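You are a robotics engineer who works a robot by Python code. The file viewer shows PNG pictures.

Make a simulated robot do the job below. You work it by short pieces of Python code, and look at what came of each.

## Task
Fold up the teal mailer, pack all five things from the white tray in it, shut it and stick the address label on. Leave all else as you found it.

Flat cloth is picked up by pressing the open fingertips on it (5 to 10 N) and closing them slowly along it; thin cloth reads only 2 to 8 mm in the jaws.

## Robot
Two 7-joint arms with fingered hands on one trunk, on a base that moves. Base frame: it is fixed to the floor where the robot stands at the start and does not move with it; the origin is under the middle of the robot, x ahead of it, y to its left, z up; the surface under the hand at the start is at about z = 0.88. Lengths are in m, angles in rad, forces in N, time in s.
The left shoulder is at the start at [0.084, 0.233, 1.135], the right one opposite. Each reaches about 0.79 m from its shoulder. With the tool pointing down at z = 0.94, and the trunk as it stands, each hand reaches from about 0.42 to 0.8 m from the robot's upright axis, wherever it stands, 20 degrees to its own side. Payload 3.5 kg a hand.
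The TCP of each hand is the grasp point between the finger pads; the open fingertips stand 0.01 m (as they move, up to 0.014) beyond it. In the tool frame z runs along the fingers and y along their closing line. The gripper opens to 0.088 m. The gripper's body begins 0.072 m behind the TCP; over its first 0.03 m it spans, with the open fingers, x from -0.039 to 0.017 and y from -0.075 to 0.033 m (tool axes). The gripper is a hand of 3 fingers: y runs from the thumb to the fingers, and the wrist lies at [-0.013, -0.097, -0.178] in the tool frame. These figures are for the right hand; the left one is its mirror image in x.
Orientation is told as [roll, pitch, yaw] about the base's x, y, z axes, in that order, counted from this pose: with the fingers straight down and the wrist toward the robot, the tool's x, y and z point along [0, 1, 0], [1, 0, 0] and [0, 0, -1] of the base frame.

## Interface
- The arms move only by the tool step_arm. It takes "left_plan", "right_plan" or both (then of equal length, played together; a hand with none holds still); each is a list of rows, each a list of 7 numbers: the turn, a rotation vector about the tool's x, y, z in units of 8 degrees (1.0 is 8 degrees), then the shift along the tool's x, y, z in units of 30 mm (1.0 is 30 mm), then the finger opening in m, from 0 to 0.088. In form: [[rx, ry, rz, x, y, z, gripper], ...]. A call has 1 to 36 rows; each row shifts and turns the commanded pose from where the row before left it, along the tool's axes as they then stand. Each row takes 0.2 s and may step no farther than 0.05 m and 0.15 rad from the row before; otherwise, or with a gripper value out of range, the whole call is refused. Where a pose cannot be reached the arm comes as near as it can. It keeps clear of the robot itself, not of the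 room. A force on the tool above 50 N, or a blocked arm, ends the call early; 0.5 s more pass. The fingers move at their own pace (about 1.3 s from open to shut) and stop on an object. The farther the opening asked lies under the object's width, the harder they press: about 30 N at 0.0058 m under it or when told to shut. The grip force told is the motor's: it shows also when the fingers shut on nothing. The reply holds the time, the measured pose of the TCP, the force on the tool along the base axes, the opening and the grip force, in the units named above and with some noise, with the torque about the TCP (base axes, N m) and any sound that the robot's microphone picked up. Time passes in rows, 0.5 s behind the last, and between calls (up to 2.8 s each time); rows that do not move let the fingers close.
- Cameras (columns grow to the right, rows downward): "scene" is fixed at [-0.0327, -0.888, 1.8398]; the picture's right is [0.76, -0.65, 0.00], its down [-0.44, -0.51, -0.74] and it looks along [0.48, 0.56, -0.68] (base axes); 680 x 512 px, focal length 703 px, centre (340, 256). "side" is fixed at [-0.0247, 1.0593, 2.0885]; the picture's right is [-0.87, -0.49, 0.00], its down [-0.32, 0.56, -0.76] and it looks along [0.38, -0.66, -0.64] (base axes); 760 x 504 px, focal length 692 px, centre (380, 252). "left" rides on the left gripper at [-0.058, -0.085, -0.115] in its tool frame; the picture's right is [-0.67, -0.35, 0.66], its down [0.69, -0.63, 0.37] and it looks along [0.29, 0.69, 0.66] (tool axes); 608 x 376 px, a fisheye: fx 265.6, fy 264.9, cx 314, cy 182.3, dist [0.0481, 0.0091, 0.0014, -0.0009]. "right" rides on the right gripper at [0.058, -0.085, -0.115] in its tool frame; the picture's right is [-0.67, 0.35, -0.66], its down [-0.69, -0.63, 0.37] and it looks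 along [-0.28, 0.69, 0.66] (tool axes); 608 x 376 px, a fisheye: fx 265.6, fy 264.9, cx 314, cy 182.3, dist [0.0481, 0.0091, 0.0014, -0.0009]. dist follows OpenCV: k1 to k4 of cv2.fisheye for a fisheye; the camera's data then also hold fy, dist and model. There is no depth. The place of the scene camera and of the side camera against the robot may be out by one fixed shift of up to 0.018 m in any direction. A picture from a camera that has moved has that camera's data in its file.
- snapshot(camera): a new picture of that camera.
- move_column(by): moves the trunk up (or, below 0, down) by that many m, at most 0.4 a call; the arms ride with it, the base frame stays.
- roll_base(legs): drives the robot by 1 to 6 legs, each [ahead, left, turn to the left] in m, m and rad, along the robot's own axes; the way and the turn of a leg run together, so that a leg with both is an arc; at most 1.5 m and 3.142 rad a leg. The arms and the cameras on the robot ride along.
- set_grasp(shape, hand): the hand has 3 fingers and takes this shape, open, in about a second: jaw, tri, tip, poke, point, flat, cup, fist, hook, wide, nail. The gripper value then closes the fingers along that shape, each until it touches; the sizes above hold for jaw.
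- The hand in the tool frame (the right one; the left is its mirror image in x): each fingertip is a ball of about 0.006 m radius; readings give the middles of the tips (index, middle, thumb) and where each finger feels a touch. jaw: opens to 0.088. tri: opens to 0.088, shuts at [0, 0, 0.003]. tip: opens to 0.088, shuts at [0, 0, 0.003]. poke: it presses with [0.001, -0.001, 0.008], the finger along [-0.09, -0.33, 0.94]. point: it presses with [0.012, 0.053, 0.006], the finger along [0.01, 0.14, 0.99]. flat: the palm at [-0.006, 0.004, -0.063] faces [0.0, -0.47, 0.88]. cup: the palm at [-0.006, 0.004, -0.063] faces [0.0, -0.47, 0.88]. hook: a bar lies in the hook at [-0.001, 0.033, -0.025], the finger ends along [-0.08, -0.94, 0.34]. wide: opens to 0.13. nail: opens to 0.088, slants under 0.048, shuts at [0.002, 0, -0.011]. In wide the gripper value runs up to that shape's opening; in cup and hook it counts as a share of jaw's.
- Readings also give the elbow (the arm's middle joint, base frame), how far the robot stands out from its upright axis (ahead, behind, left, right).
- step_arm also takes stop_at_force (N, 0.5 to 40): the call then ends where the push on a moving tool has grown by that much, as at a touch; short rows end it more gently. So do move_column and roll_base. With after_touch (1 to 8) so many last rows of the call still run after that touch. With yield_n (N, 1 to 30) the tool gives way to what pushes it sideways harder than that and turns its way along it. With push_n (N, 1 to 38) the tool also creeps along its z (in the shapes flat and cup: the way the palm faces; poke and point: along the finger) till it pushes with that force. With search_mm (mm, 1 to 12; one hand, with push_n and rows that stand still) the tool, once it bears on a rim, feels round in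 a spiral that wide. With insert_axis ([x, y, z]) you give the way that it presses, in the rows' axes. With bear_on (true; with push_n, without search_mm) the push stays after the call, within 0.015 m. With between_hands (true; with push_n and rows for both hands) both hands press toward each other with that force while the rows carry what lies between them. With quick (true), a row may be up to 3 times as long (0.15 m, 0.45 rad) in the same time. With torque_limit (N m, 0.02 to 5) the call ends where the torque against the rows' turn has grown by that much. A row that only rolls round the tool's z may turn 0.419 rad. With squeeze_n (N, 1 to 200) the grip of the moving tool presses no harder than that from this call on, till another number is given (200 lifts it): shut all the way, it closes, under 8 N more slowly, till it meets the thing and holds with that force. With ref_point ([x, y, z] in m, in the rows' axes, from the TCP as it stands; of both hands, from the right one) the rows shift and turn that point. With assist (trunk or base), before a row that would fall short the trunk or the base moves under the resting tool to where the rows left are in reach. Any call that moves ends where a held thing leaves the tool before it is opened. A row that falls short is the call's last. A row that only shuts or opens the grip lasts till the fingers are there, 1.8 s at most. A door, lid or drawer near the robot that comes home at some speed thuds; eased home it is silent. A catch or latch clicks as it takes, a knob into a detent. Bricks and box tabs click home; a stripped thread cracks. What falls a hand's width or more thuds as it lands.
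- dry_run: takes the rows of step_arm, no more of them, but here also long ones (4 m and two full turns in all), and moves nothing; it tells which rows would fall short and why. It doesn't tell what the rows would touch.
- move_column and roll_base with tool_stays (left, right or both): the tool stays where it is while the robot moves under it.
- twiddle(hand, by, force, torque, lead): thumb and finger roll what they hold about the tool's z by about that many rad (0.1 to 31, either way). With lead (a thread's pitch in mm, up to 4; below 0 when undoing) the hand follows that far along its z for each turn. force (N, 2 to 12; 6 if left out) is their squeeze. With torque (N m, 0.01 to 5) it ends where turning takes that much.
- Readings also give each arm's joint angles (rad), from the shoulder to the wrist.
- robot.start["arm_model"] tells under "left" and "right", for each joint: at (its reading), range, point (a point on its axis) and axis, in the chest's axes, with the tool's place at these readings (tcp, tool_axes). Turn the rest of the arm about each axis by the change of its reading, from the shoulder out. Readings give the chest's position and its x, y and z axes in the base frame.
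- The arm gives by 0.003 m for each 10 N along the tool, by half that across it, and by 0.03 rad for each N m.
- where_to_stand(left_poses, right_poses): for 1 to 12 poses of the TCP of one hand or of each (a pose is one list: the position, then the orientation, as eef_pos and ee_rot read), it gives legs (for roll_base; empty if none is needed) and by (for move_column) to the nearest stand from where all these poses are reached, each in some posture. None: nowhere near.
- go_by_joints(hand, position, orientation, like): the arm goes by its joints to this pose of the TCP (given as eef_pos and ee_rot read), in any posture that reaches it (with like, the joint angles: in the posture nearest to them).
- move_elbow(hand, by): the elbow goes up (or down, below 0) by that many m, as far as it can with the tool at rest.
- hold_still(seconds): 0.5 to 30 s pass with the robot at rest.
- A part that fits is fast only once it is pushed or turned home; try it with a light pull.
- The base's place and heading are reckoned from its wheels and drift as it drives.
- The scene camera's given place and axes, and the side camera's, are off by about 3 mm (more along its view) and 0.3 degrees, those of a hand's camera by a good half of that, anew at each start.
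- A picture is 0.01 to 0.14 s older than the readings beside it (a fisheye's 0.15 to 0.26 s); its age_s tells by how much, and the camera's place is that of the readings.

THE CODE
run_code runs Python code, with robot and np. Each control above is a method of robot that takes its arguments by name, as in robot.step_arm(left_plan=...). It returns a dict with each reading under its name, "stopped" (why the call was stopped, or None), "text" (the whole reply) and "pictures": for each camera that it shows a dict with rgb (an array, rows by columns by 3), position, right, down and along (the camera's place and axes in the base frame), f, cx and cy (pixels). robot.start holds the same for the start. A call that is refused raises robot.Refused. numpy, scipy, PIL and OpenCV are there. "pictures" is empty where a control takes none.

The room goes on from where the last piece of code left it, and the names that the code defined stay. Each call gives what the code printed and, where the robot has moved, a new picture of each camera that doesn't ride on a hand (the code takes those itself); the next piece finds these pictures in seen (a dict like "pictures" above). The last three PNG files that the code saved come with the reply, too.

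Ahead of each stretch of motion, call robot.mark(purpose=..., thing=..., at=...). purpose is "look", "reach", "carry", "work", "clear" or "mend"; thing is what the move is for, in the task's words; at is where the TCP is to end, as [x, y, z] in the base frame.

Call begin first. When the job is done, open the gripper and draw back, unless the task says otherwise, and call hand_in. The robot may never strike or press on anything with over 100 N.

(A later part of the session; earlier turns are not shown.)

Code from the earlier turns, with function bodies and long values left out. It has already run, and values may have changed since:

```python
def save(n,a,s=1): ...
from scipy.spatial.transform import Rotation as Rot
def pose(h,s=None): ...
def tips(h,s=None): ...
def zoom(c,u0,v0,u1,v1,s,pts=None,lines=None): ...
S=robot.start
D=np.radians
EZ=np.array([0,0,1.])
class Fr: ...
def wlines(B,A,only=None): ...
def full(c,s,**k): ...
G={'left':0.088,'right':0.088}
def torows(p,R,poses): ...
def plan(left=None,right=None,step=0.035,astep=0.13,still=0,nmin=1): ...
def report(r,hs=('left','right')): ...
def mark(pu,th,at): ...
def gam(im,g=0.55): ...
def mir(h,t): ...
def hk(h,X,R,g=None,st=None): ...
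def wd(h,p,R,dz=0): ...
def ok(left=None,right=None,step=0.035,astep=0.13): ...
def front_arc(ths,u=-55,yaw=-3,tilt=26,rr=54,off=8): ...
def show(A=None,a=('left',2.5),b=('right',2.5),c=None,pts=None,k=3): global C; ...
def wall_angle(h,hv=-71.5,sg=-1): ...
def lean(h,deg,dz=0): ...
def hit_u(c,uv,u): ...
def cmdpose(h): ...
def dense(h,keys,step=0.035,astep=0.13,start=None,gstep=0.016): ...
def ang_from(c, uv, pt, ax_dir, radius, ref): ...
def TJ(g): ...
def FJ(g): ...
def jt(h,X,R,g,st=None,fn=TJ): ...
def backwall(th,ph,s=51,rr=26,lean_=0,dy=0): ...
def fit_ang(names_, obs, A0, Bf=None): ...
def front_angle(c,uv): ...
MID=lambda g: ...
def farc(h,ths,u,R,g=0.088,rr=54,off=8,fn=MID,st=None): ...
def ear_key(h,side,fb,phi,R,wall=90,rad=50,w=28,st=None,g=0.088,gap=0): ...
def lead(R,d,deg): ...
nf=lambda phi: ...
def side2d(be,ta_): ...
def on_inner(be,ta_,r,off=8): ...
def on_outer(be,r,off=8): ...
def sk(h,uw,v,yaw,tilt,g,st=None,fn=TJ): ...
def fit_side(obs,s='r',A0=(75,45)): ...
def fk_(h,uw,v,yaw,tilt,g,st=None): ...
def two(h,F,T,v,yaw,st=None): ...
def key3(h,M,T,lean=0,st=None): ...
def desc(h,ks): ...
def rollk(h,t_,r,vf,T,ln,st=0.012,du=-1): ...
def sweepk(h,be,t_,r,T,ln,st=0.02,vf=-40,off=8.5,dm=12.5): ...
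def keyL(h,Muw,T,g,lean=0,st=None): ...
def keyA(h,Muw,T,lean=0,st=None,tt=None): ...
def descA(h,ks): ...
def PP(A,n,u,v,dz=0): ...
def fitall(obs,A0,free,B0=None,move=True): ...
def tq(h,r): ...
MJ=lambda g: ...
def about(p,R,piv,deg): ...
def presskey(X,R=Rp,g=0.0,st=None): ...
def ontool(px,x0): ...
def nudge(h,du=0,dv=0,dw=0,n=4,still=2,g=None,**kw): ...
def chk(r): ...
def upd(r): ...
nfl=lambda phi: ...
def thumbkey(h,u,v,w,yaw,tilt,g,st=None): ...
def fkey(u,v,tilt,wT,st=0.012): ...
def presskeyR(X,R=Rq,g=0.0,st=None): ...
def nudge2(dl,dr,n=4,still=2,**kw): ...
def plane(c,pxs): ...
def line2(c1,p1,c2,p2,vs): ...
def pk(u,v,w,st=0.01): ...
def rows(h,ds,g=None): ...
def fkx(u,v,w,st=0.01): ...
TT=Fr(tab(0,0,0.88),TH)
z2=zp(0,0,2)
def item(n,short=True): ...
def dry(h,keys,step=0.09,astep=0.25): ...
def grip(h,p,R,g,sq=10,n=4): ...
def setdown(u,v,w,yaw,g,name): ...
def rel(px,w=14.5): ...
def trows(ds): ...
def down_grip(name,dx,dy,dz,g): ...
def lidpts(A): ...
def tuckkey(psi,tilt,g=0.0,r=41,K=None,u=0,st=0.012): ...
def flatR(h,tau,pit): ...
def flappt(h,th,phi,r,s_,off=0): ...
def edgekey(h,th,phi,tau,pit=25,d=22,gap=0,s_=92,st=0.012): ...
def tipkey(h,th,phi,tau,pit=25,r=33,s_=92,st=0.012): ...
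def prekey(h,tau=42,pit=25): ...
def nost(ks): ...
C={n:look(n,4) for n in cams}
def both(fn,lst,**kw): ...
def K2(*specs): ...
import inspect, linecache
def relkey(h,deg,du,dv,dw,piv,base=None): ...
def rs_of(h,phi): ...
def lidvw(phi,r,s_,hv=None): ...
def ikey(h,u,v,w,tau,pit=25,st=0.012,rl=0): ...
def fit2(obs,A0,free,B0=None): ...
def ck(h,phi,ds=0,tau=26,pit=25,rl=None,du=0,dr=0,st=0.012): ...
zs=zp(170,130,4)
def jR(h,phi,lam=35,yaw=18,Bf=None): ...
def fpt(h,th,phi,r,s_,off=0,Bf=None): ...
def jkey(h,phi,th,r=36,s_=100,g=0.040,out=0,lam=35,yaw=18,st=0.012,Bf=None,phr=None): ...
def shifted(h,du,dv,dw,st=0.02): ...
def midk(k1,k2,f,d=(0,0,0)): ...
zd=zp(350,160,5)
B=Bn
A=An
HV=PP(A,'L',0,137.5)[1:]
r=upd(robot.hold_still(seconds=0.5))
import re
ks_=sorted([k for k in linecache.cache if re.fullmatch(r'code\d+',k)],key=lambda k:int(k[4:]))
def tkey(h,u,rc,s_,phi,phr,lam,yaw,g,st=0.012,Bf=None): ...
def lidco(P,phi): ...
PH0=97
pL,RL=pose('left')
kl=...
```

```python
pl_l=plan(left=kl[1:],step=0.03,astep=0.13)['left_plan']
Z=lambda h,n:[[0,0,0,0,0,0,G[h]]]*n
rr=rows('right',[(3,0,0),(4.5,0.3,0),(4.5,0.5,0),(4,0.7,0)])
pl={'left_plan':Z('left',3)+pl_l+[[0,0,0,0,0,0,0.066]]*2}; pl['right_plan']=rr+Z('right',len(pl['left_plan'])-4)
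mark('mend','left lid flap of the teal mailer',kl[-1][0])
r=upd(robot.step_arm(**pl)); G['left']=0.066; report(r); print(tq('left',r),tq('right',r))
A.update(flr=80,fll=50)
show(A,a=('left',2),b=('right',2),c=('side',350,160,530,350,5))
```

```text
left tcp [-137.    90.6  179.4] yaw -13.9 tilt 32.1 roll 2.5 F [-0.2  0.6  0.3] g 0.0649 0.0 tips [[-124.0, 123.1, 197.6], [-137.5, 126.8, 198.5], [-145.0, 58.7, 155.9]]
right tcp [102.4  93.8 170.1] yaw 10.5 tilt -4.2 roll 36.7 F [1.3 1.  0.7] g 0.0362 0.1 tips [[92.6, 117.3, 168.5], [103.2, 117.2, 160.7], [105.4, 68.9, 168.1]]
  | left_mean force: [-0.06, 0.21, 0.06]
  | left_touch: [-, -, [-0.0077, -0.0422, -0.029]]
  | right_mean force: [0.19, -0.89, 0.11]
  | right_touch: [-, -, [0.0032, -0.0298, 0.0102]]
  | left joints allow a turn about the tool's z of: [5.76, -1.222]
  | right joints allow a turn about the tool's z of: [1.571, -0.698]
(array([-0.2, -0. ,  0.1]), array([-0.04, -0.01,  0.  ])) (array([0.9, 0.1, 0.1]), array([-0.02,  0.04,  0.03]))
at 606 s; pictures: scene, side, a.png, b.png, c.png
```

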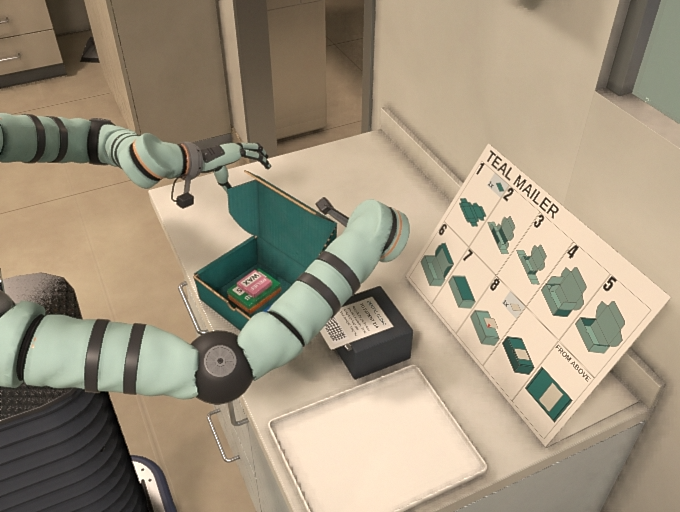

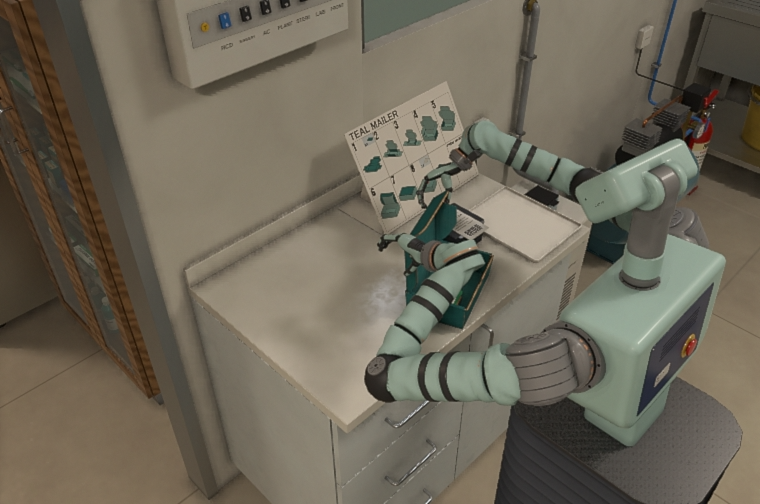

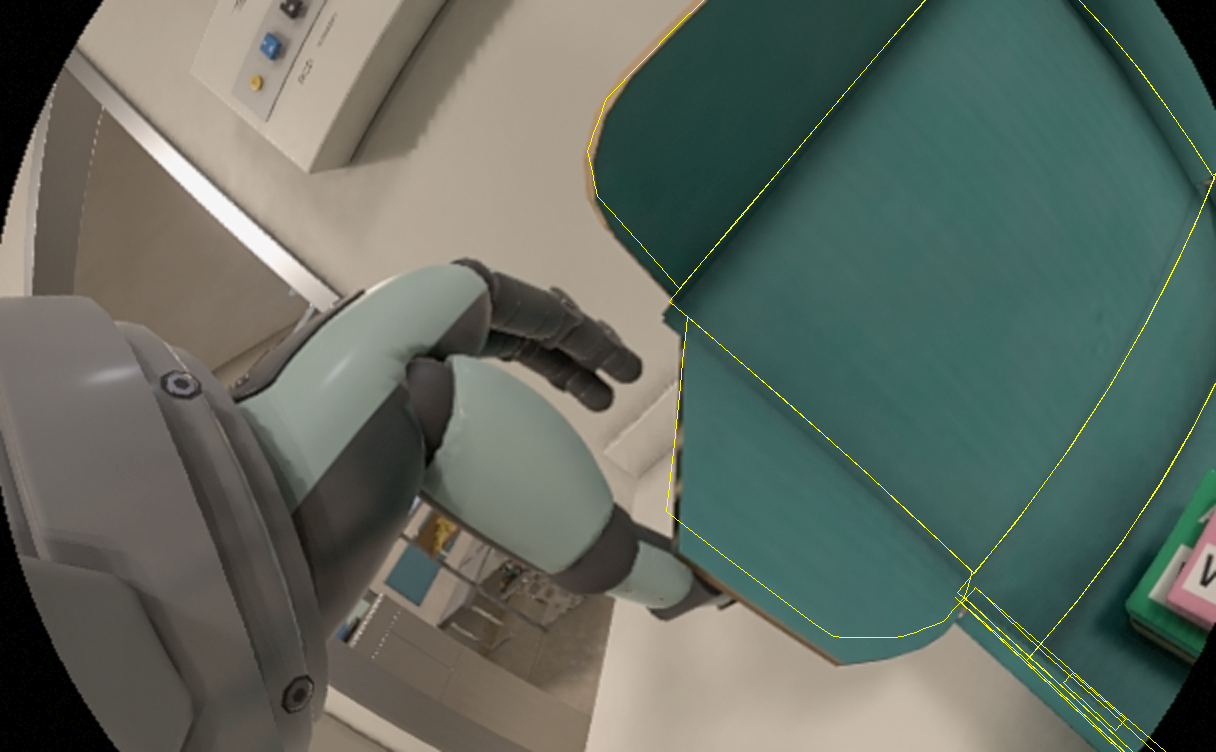

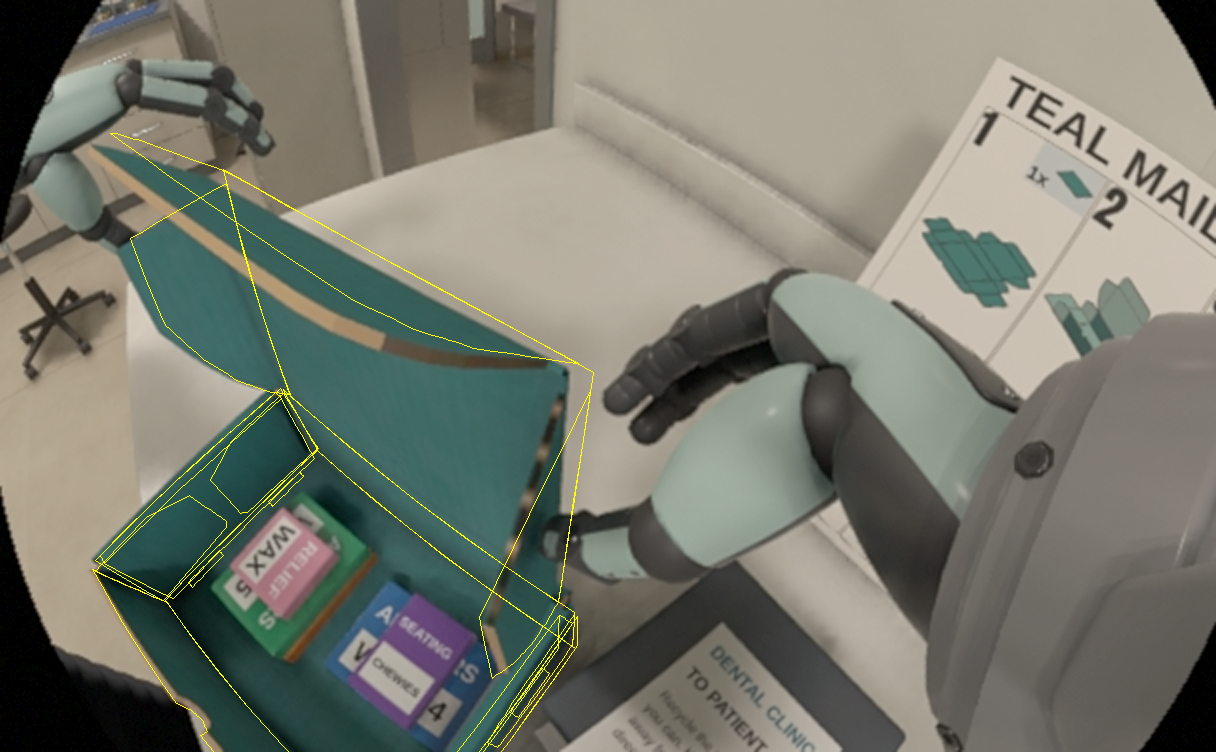

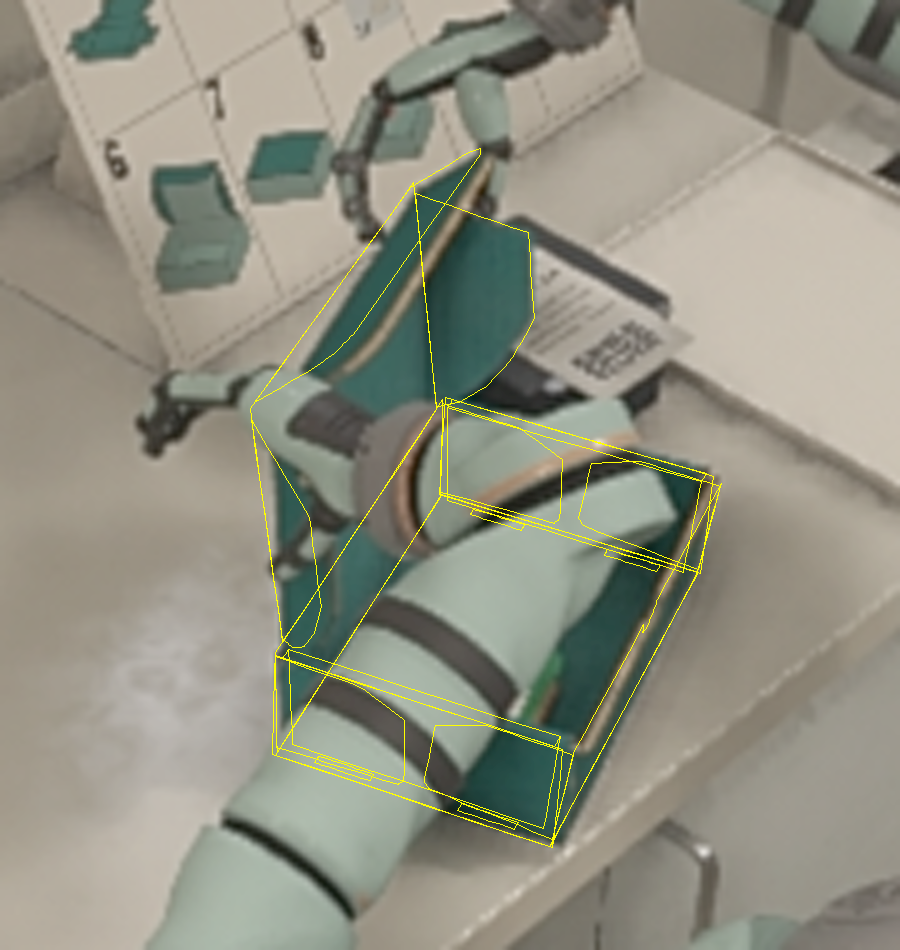

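```python
obs=[(C['side'],zd(560,846),('floor',-109,-73,-3)),(C['side'],zd(718,482),('F',106,-136)),(C['side'],zd(578,750),('F',-106,-136)),
(C['left'],z2(665,317),('L',-97.5,276.5)),(C['left'],z2(960,612),('B',-106,137.5)),(C['left'],z2(676,552),('fll',-153,250)),(C['left'],z2(838,664),('fll',-153,198)),(C['left'],z2(1208,182),('B',106,137.5)),
(C['right'],z2(566,368),('L',97.5,276.5)),(C['right'],z2(94,569),('F',-106,-136)),(C['right'],z2(490,627),('flr',153,250)),(C['right'],z2(506,674),('flr',153,198)),(C['right'],z2(117,250),('fll',-153,250)),(C['right'],z2(157,335),('fll',-153,198)),(C['right'],z2(567,597),('B',106,137.5))]
Bn,An=fitall(obs,A,['L','flr','fll'])
print(TT.inv(Bn.o), np.degrees(Bn.hd-TT.hd)); B=Bn; A=An
HV=PP(A,'L',0,137.5)[1:]; PH0=180-A['B']-A['L']; print(HV,PH0)
print({h:lidco(tips(h),PH0).round(1).tolist() for h in ('left','right')})
for h in ('left','right'):
    p,R=pose(h); print(lidco(p+R@np.array(S[h+'_touch'][2]),PH0))
```

```text
shift [-2.4  1.1  1.9] {'L': np.float64(-3.0), 'flr': np.float64(73.6), 'fll': np.float64(50.8)} res [[-0.7, 1.7], [-1.2, -0.3], [0.1, 0.6], [-2.8, -0.4], [-3.9, -3.2], [-3.0, -1.2], [1.9, 1.8], [-0.7, -4.5], [0.8, -0.1], [-2.1, 1.9], [-0.1, -0.2], [-0.2, 1.6], [-2.4, 0.5], [-1.4, -0.4], [2.0, 0.6]]
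[445.393  113.5021   0.    ] 21.43977436558588
[73.6724 68.9642] 94.86920047500486
{'left': [[-117.5, -41.2, 132.7], [-130.9, -45.2, 133.8], [-140.7, 18.7, 85.7]], 'right': [[98.7, -30.7, 102.5], [109.3, -31.0, 94.7], [110.0, 17.9, 98.0]]}
[-136.8468   40.679   109.1695]
[103.7551  23.8566  95.4051]
at 606 s; pictures: none, as the robot has not moved
```

```python
def tk_cur(h,u,rc,s_,phi,R,g,st):
    return (B.p(u,*lidvw(phi,rc,s_))-R@np.array([0,-(g/2+0.0062),0.002]),R,g,st)
RL=pose('left')[1]
kl=[tk_cur('left',-142,23.5,80,PH0,RL,0.066,0.008),tkey('left',-127.3,30.5,79.5,PH0,56,7,13,0.066,0.005),tkey('left',-113,35,79,PH0,56,14,15,0.066,0.005),tkey('left',-98.5,36.5,78.5,PH0,56,28,18,0.066,0.005)]
assert ok(kl,None)
pl_l=plan(left=kl,step=0.03,astep=0.09)['left_plan']; n=len(pl_l); print(n)
m=n//2; rr=Z('right',n-m)+rows('right',[(-10/m,0,-0.5/m)]*m)
mark('work','lid flaps of the teal mailer',kl[-1][0])
r=upd(robot.step_arm(left_plan=pl_l+[[0,0,0,0,0,0,0.066]]*2,right_plan=rr+Z('right',2))); report(r); print(tq('left',r),tq('right',r))
A.update(flr=98,fll=98)
show(A,a=('left',2),b=('right',2),c=('scene',170,130,400,370,4))
```

```text
12
left tcp [-87.5  74.1 173.2] yaw -21.5 tilt 31.9 roll -15.9 F [-2.2 -0.3 -1.6] g 0.0653 0.0 tips [[-69.9, 103.6, 192.7], [-81.4, 111.1, 189.7], [-99.0, 43.2, 150.0]]
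right tcp [ 98.3  88.5 169.1] yaw 8.6 tilt -4.4 roll 36.7 F [2.7 0.2 0.3] g 0.0374 0.1 tips [[89.2, 112.3, 167.5], [99.8, 111.9, 159.6], [100.5, 63.5, 167.2]]
  | left_mean force: [-0.19, 2.56, -0.83]
  | left_touch: [-, -, [-0.0031, -0.0381, 0.0052]]
  | right_mean force: [0.14, -1.86, -0.25]
  | right_touch: [-, -, [0.0035, -0.027, 0.0089]]
  | left joints allow a turn about the tool's z of: [4.189, -1.222]
  | right joints allow a turn about the tool's z of: [1.745, -0.698]
(array([-2.6,  0. , -0.8]), array([ 0.02,  0.04, -0.07])) (array([ 1.9, -0. , -0.2]), array([ 0.02, -0.  ,  0.04]))
at 609 s; pictures: scene, side, a.png, b.png, c.png
```

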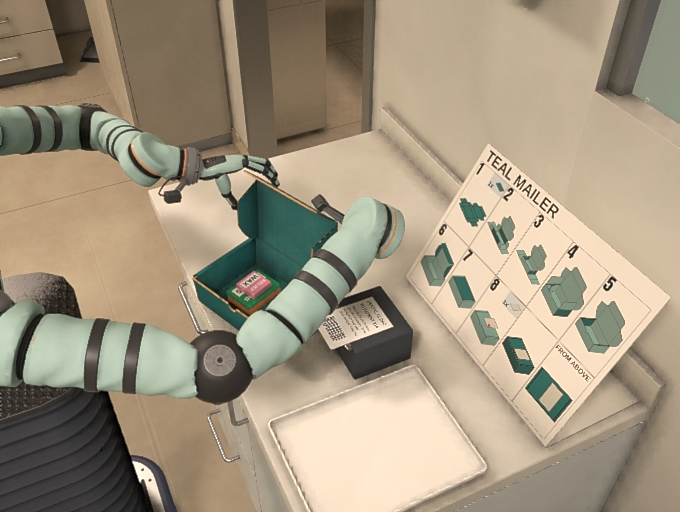

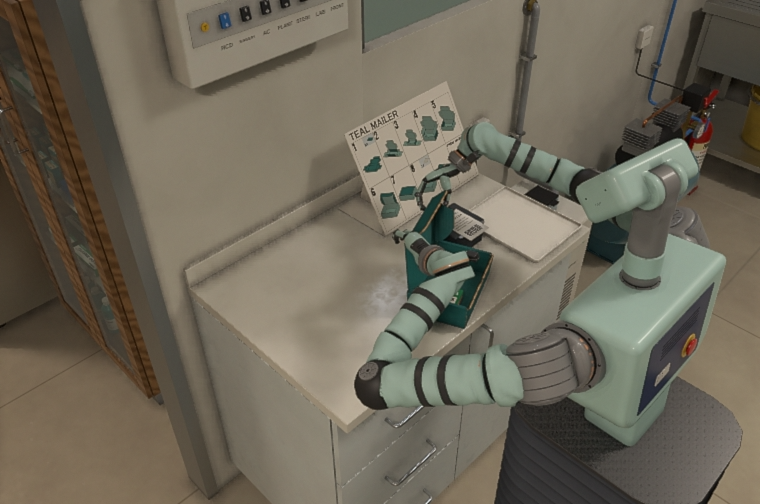

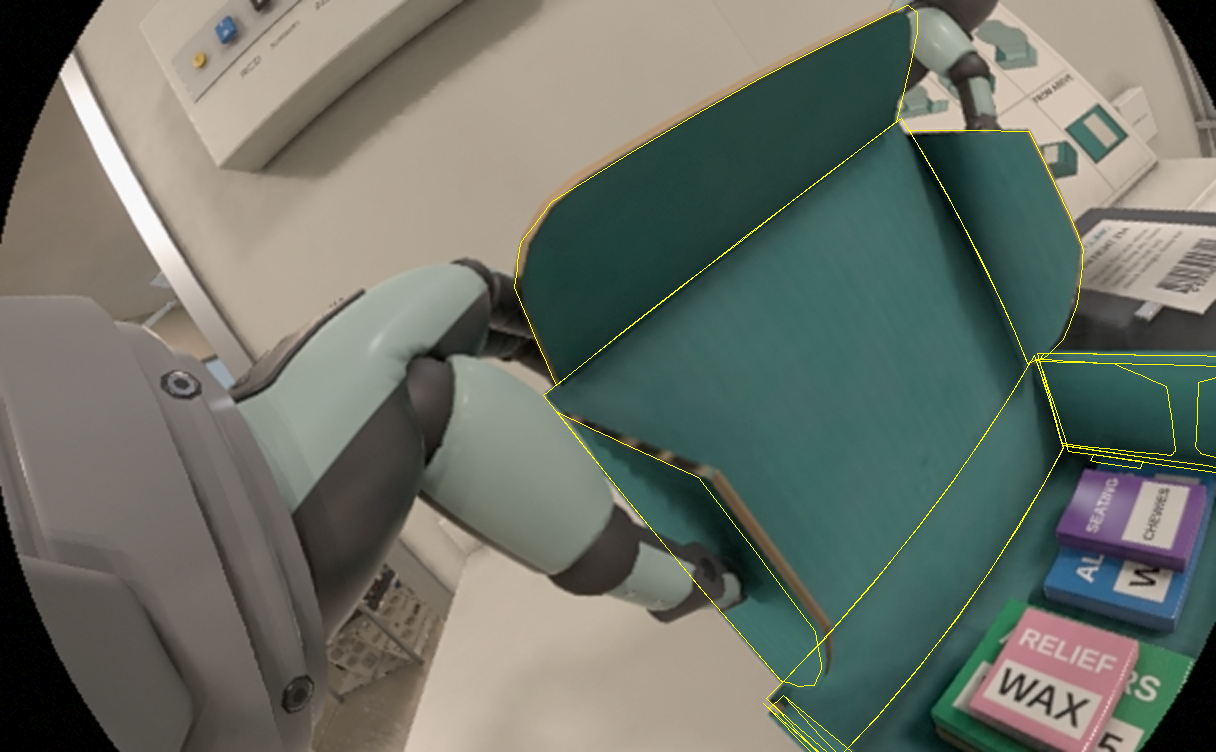

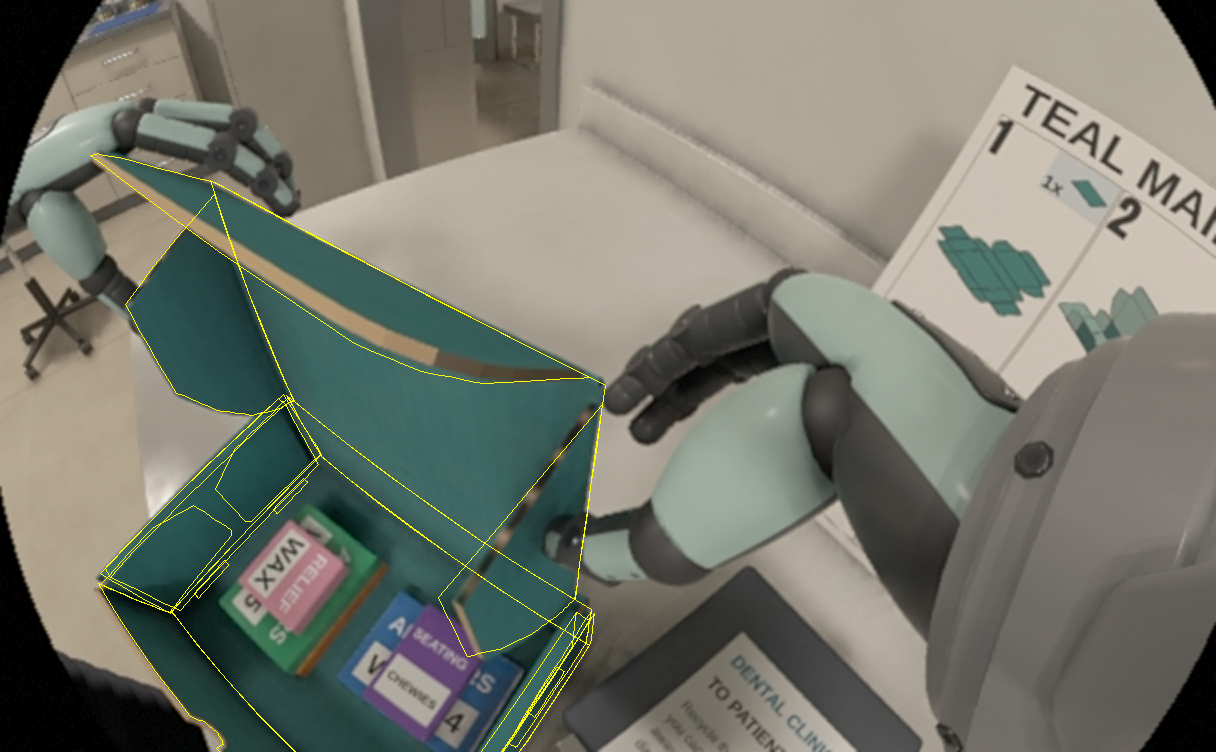

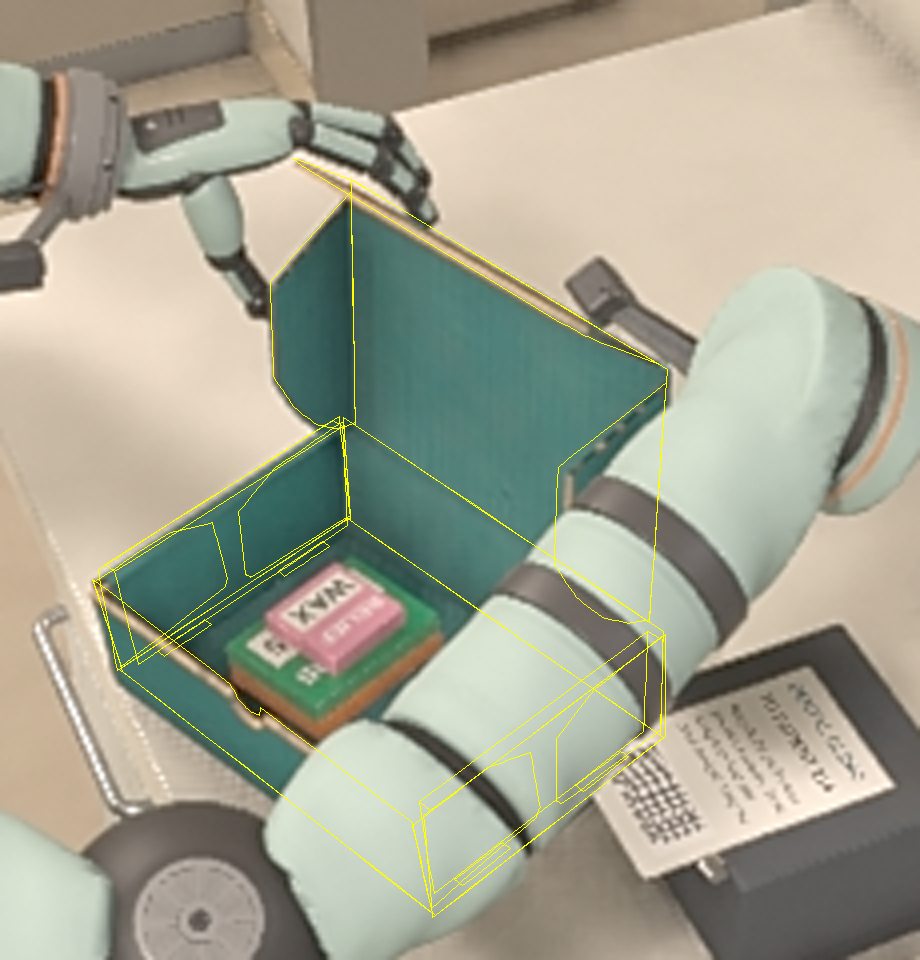

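```python
co={h:lidco(tips(h),PH0)[2] for h in ('left','right')}; print(co)
piv=tips('right')[2].copy(); piv[2]=B.o[2]
def frameat(f,B0=B,piv=piv):
    Rz=Rot.from_euler('z',D(-15*f)).as_matrix()
    return Fr(piv+Rz@(B0.o-piv)-TT.u*0.025*f,B0.hd-D(15*f))
B2=frameat(1); print(TT.inv(B2.o))
N=13; seqs={}
for h,(phr,lam,yaw,g1,ng,du,ds) in dict(left=(PH0-15,33,18,0.038,7,1.5,-1.5),right=(PH0-3,35,24,0.020,4,-3.5,-0.5)).items():
    p0,R0_=pose(h); g0=G[h]; th0=p0+R0_@np.array([0,-(g0/2+0.0062),0.002]); c0=B.inv(th0)
    Rrel0=np.stack([B.u,B.v,EZ])@R0_; Rrel1=np.stack([B.u,B.v,EZ])@jR(h,phr,lam,yaw); rv=Rot.from_matrix(Rrel0.T@Rrel1).as_rotvec()
    ps=[]
    for i in range(1,N+1):
        x=i/N; f=x*x*(3-2*x)*0.6+0.4*x; Bf=frameat(f)
        k=int(np.clip(i-(N-ng-1),0,ng)); g=g0+(g1-g0)*k/ng
        R=np.stack([Bf.u,Bf.v,EZ],1)@Rrel0@Rot.from_rotvec(rv*f).as_matrix()
        ps.append((Bf.p(*(c0+np.array([du,0,ds])*min(1,2*f)))-R@np.array([0,-(g/2+0.0062),0.002]),R,g))
    seqs[h]=torows(p0,R0_,ps+[ps[-1]]*2); k=ps[-1]; g=k[2]
    Bs=B; B=B2; print(h,wd(h,k[0],k[1]).round(3),{n:lidco(k[0]+k[1]@mir(h,v),PH0).round(0).tolist() for n,v in dict(th=[0,-g/2-.006,.002],i=[.005,g/2+.006,.002],m=[-.009,g/2+.006,.002],palm=[0.02,0,-.063]).items()}); B=Bs
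print(robot.dry_run(left_plan=seqs['left'],right_plan=seqs['right'])['text'][:300]); print(np.round(seqs['left'],3))
```

```text
{'left': array([-99.0438,  37.2396,  78.1265]), 'right': array([100.5041,  18.4604,  97.0324])}
[397.9801 134.972    0.    ]
left 0.418 {'th': [-97.0, 36.0, 78.0], 'i': [-78.0, -8.0, 92.0], 'm': [-89.0, -13.0, 86.0], 'palm': [-107.0, 25.0, 148.0]}
right 0.521 {'th': [97.0, 19.0, 99.0], 'i': [81.0, -9.0, 103.0], 'm': [91.0, -14.0, 95.0], 'palm': [110.0, -1.0, 165.0]}
every row is in reach
left fingertips at the last pose, as now bent (base frame): [[0.602, -0.03, 1.042], [0.609, -0.02, 1.035], [0.536, 0.011, 1.027]]
right fingertips at the last pose, as now bent (base frame): [[0.575, -0.176, 1.05], [0.576, -0.187, 1.042], [0.527, -0.192, 1.049]]
[[ 0.117 -0.104  0.004  0.071  0.054  0.041  0.066]
 [ 0.17  -0.148  0.006  0.101  0.079  0.057  0.066]
 [ 0.215 -0.182  0.009  0.125  0.099  0.067  0.066]
 [ 0.252 -0.206  0.012  0.142  0.116  0.073  0.066]
 [ 0.281 -0.221  0.014  0.153  0.129  0.073  0.066]
 [ 0.3   -0.226  0.016  0.158  0.071  0.067  0.062]
 [ 0.31  -0.223  0.017  0.16   0.075  0.051  0.058]
 [ 0.31  -0.213  0.017  0.156  0.074  0.032  0.054]
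 [ 0.299 -0.196  0.017  0.145  0.068  0.02   0.05 ]
 [ 0.276 -0.174  0.015  0.13   0.056  0.01   0.046]
 [ 0.241 -0.146  0.013  0.11   0.039  0.001  0.042]
 [ 0.195 -0.114  0.01   0.086  0.018 -0.004  0.038]
 [ 0.136 -0.078  0.007  0.059  0.058 -0.005  0.038]
 [ 0.     0.     0.     0.     0.     0.     0.038]
 [ 0.     0.     0.     0.     0.     0.     0.038]]
at 609 s; pictures: scene, side
```

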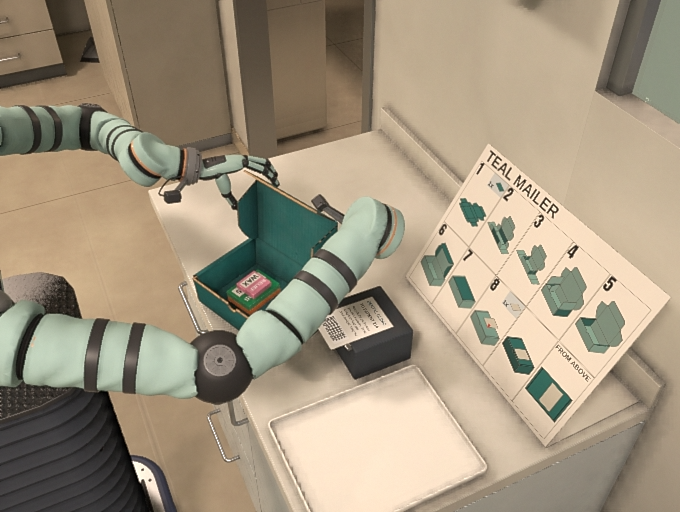

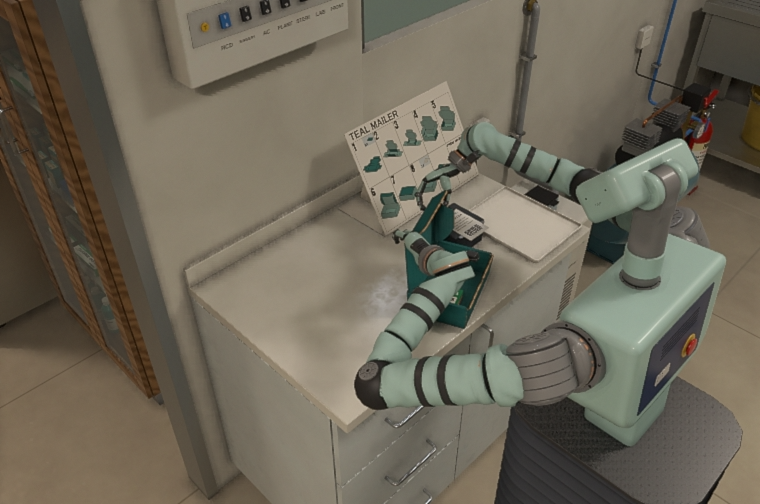

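```python
mark('carry','teal mailer',k[0])
r=upd(robot.step_arm(left_plan=seqs['left'],right_plan=seqs['right'])); G['left']=0.038; G['right']=0.020; B=B2
report(r); print(tq('left',r),tq('right',r)); print({h:lidco(tips(h),PH0).round(1).tolist() for h in ('left','right')})
show(A,a=('left',2),b=('right',2),c=('scene',170,130,400,370,4))
```

```text
left tcp [-91.4  66.8 154.8] yaw -18.2 tilt 10.1 roll -30.3 F [-2.8 -0.7  0.1] g 0.0337 0.1 tips [[-77.6, 87.4, 158.2], [-88.5, 92.8, 152.0], [-98.7, 45.2, 146.3]]
right tcp [ 91.7  79.6 170.2] yaw 23.9 tilt -1.8 roll 35.8 F [ 2.2  1.  -0.2] g 0.0208 9.1 tips [[79.8, 92.1, 170.5], [91.1, 94.8, 161.8], [97.7, 65.7, 168.3]]
  | left_mean force: [-0.24, 2.57, 0.05]
  | left_touch: [-, -, [-0.0016, -0.0216, 0.0053]]
  | right_mean force: [-0.02, -3.2, -0.02]
  | right_touch: [[0.0068, 0.0118, 0.0038], -, [0.0009, -0.0124, 0.0039]]
  | left joints allow a turn about the tool's z of: [2.269, -2.094]
  | right joints allow a turn about the tool's z of: [1.745, -0.873]
(array([-2.5, -0.7,  0. ]), array([-0.01, -0.  , -0.01])) (array([ 3.2,  0.5, -0. ]), array([ 0.  , -0.01,  0.04]))
{'left': [[-77.6, -6.1, 90.1], [-88.5, -12.0, 84.4], [-98.7, 34.9, 74.7]], 'right': [[79.8, -9.7, 102.7], [91.1, -13.2, 94.3], [97.7, 16.4, 98.3]]}
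at 613 s; pictures: scene, side, a.png, b.png, c.png
```

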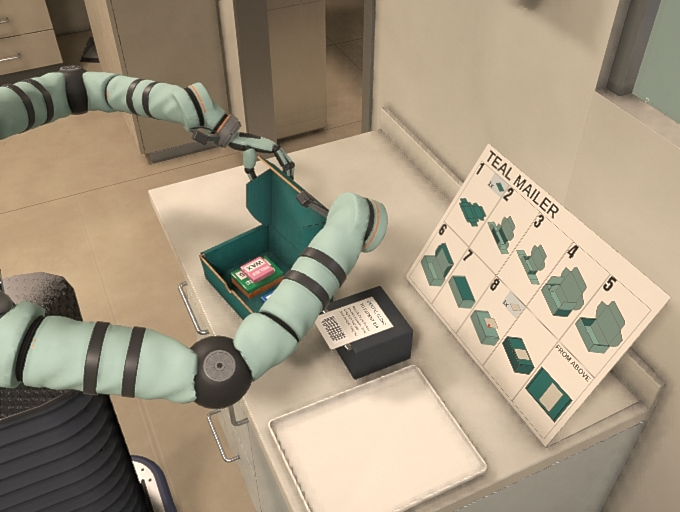

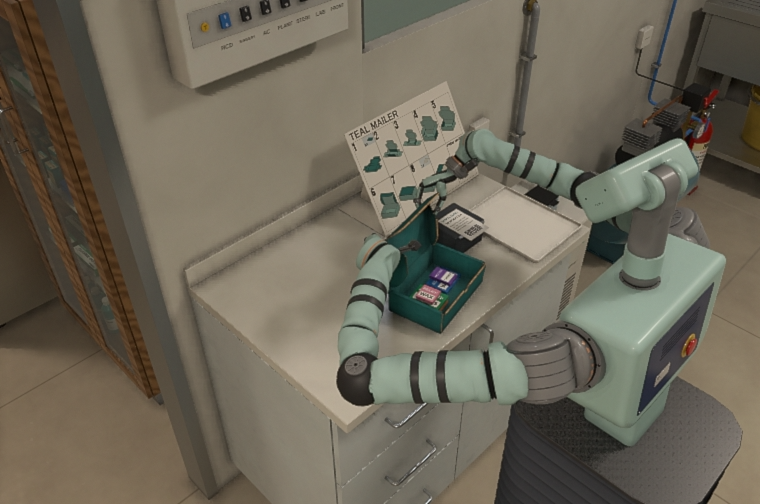

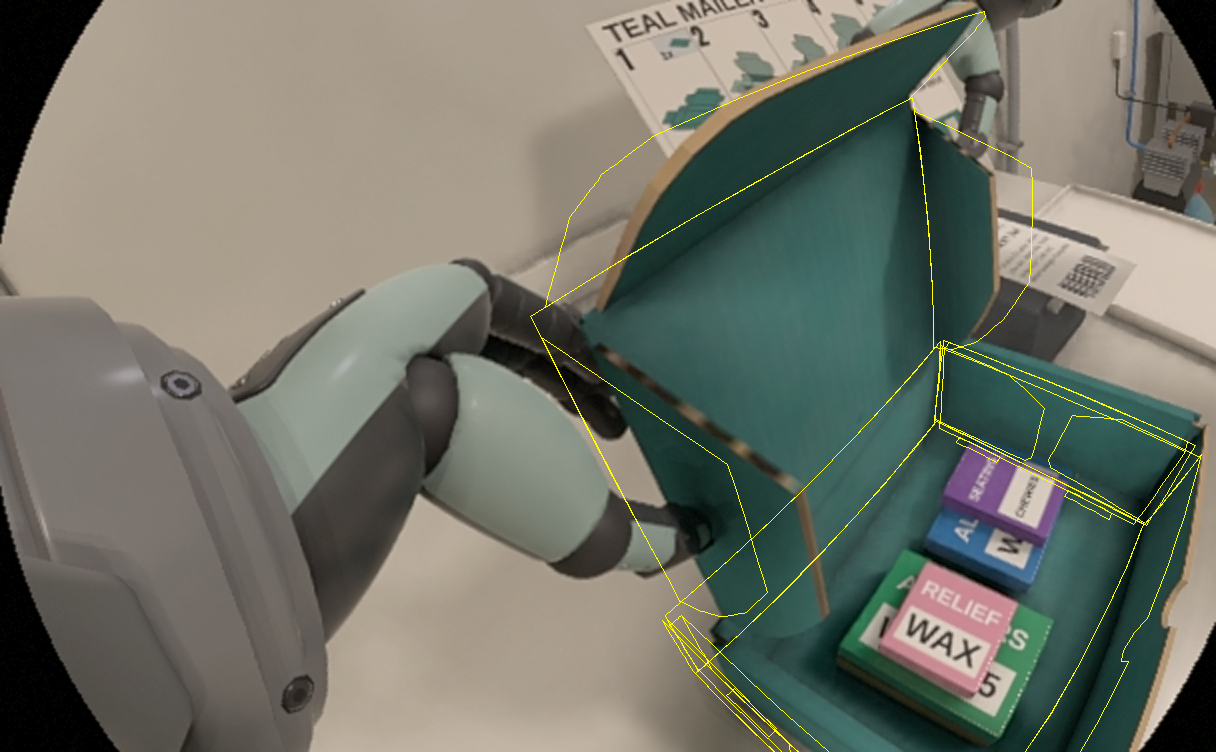

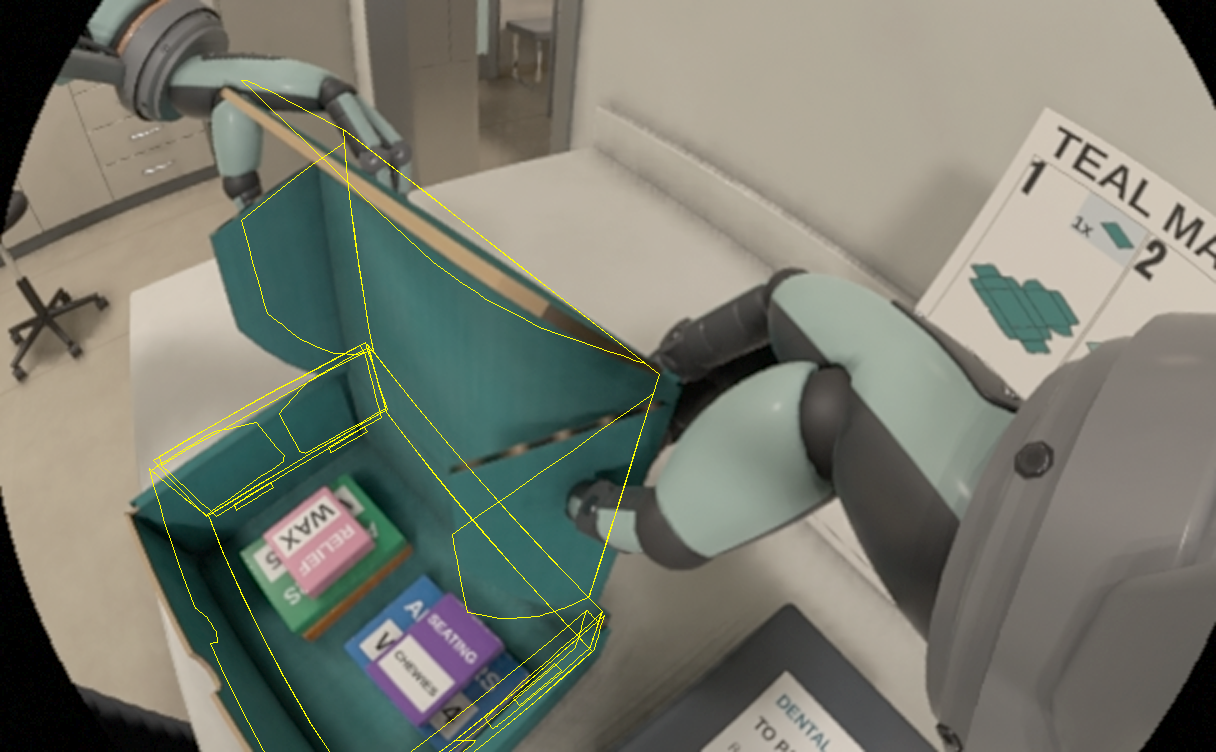

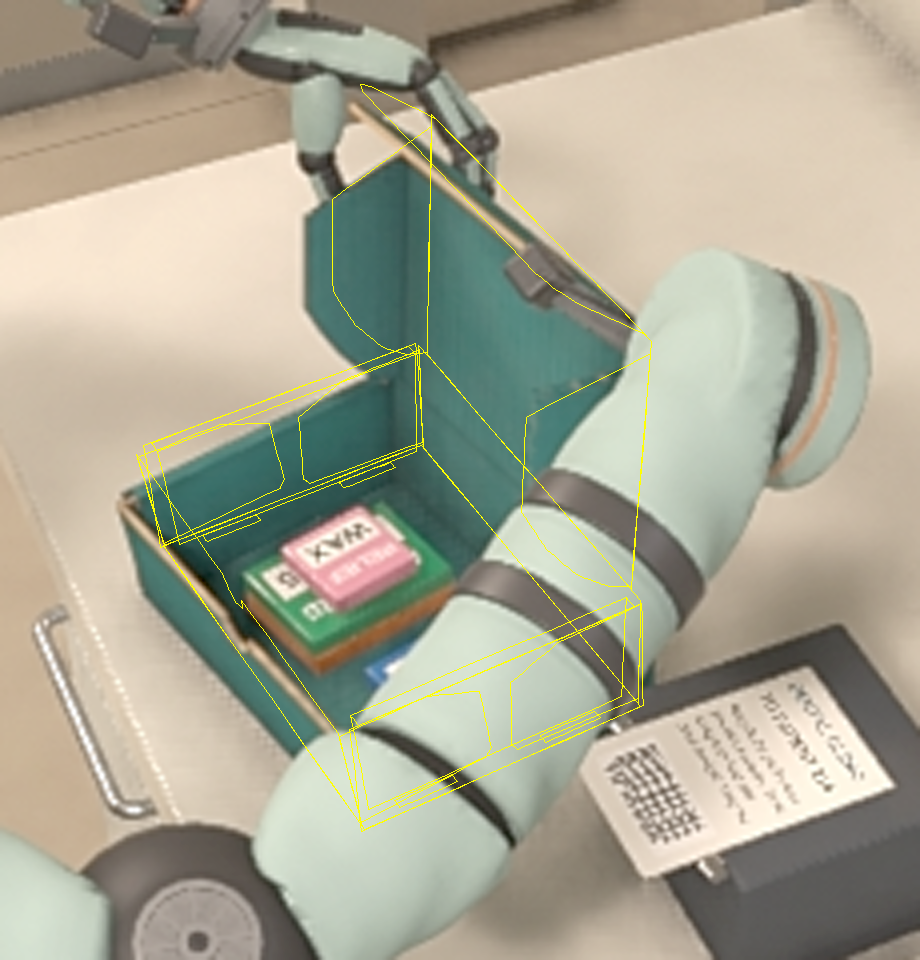

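```python
obs=[(C['scene'],zs(122,505),('F',-106,-136)),(C['scene'],zs(305,215),('fll',-153,250)),(C['scene'],zs(305,310),('fll',-153,198)),(C['scene'],zs(140,590),('floor',-109,-73,-3)),
(C['left'],z2(583,320),('L',-97.5,276.5)),(C['left'],z2(716,632),('B',-106,137.5)),(C['left'],z2(799,492),('fll',-153,250)),(C['left'],z2(826,615),('fll',-153,198)),(C['left'],z2(1205,425),('F',106,-136)),(C['left'],z2(992,176),('flr',153,250)),(C['left'],z2(997,288),('flr',153,198)),(C['left'],z2(910,97),('L',97.5,276.5)),
(C['right'],z2(678,380),('L',97.5,276.5)),(C['right'],z2(129,514),('F',-106,-136)),(C['right'],z2(450,471),('flr',153,250)),(C['right'],z2(211,237),('fll',-153,250)),(C['right'],z2(238,331),('fll',-153,198)),(C['right'],z2(606,628),('B',106,137.5))]
A1=dict(A); A1.update(flr=120,fll=90)
Bn,An=fit2(obs,A1,['L','flr','fll'])
print(TT.inv(Bn.o), np.degrees(Bn.hd-TT.hd)); B=Bn; A=An
HV=PP(A,'L',0,137.5)[1:]; PH0=180-A['B']-A['L']; print(HV,PH0)
print({h:lidco(tips(h),PH0).round(1).tolist() for h in ('left','right')})
for h in ('left','right'):
    p,R=pose(h); print([None if t is None else lidco(p+R@np.array(t),PH0).round(1) for t in S[h+'_touch']])
L=wlines(B,A); P=np.concatenate([tips('left'),tips('right')])
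save('a.png',gam(full(C['left'],2,lines=L,pts=P),0.7));save('b.png',gam(full(C['right'],2,lines=L,pts=P),0.7));save('c.png',gam(zoom(C['side'],350,160,530,350,5,lines=L),0.7))
```

```text
shift,tilt [ 14.4 -10.2   5.3  -0.3] {'L': -4.6, 'flr': 126.8, 'fll': 89.4} res [[-1.3, -2.5], [-0.2, -0.6], [-0.6, -0.8], [0.1, 0.2], [-0.6, 1.6], [-1.9, 1.3], [-0.1, -1.7], [0.5, 1.6], [1.1, 0.4], [1.7, 0.2], [1.7, 2.0], [0.8, -0.4], [3.0, 2.1], [-0.5, -0.3], [0.3, -1.5], [-1.1, -0.6], [-0.6, 0.3], [3.2, -2.5]]
[413.4659 126.4761   0.    ] 11.768201425489373
[73.6724 68.9642] 96.45197858800455
{'left': [[-82.6, -21.8, 92.2], [-93.0, -28.9, 86.9], [-107.5, 16.6, 76.0]], 'right': [[74.5, -10.5, 103.3], [86.1, -13.2, 94.9], [89.9, 17.0, 98.1]]}
[None, None, array([-102.8,   16.4,   77. ])]
[array([ 74.2,  -5.8, 103.1]), None, array([86.4, 15.3, 97.9])]
at 613 s; pictures: a.png, b.png, c.png
```

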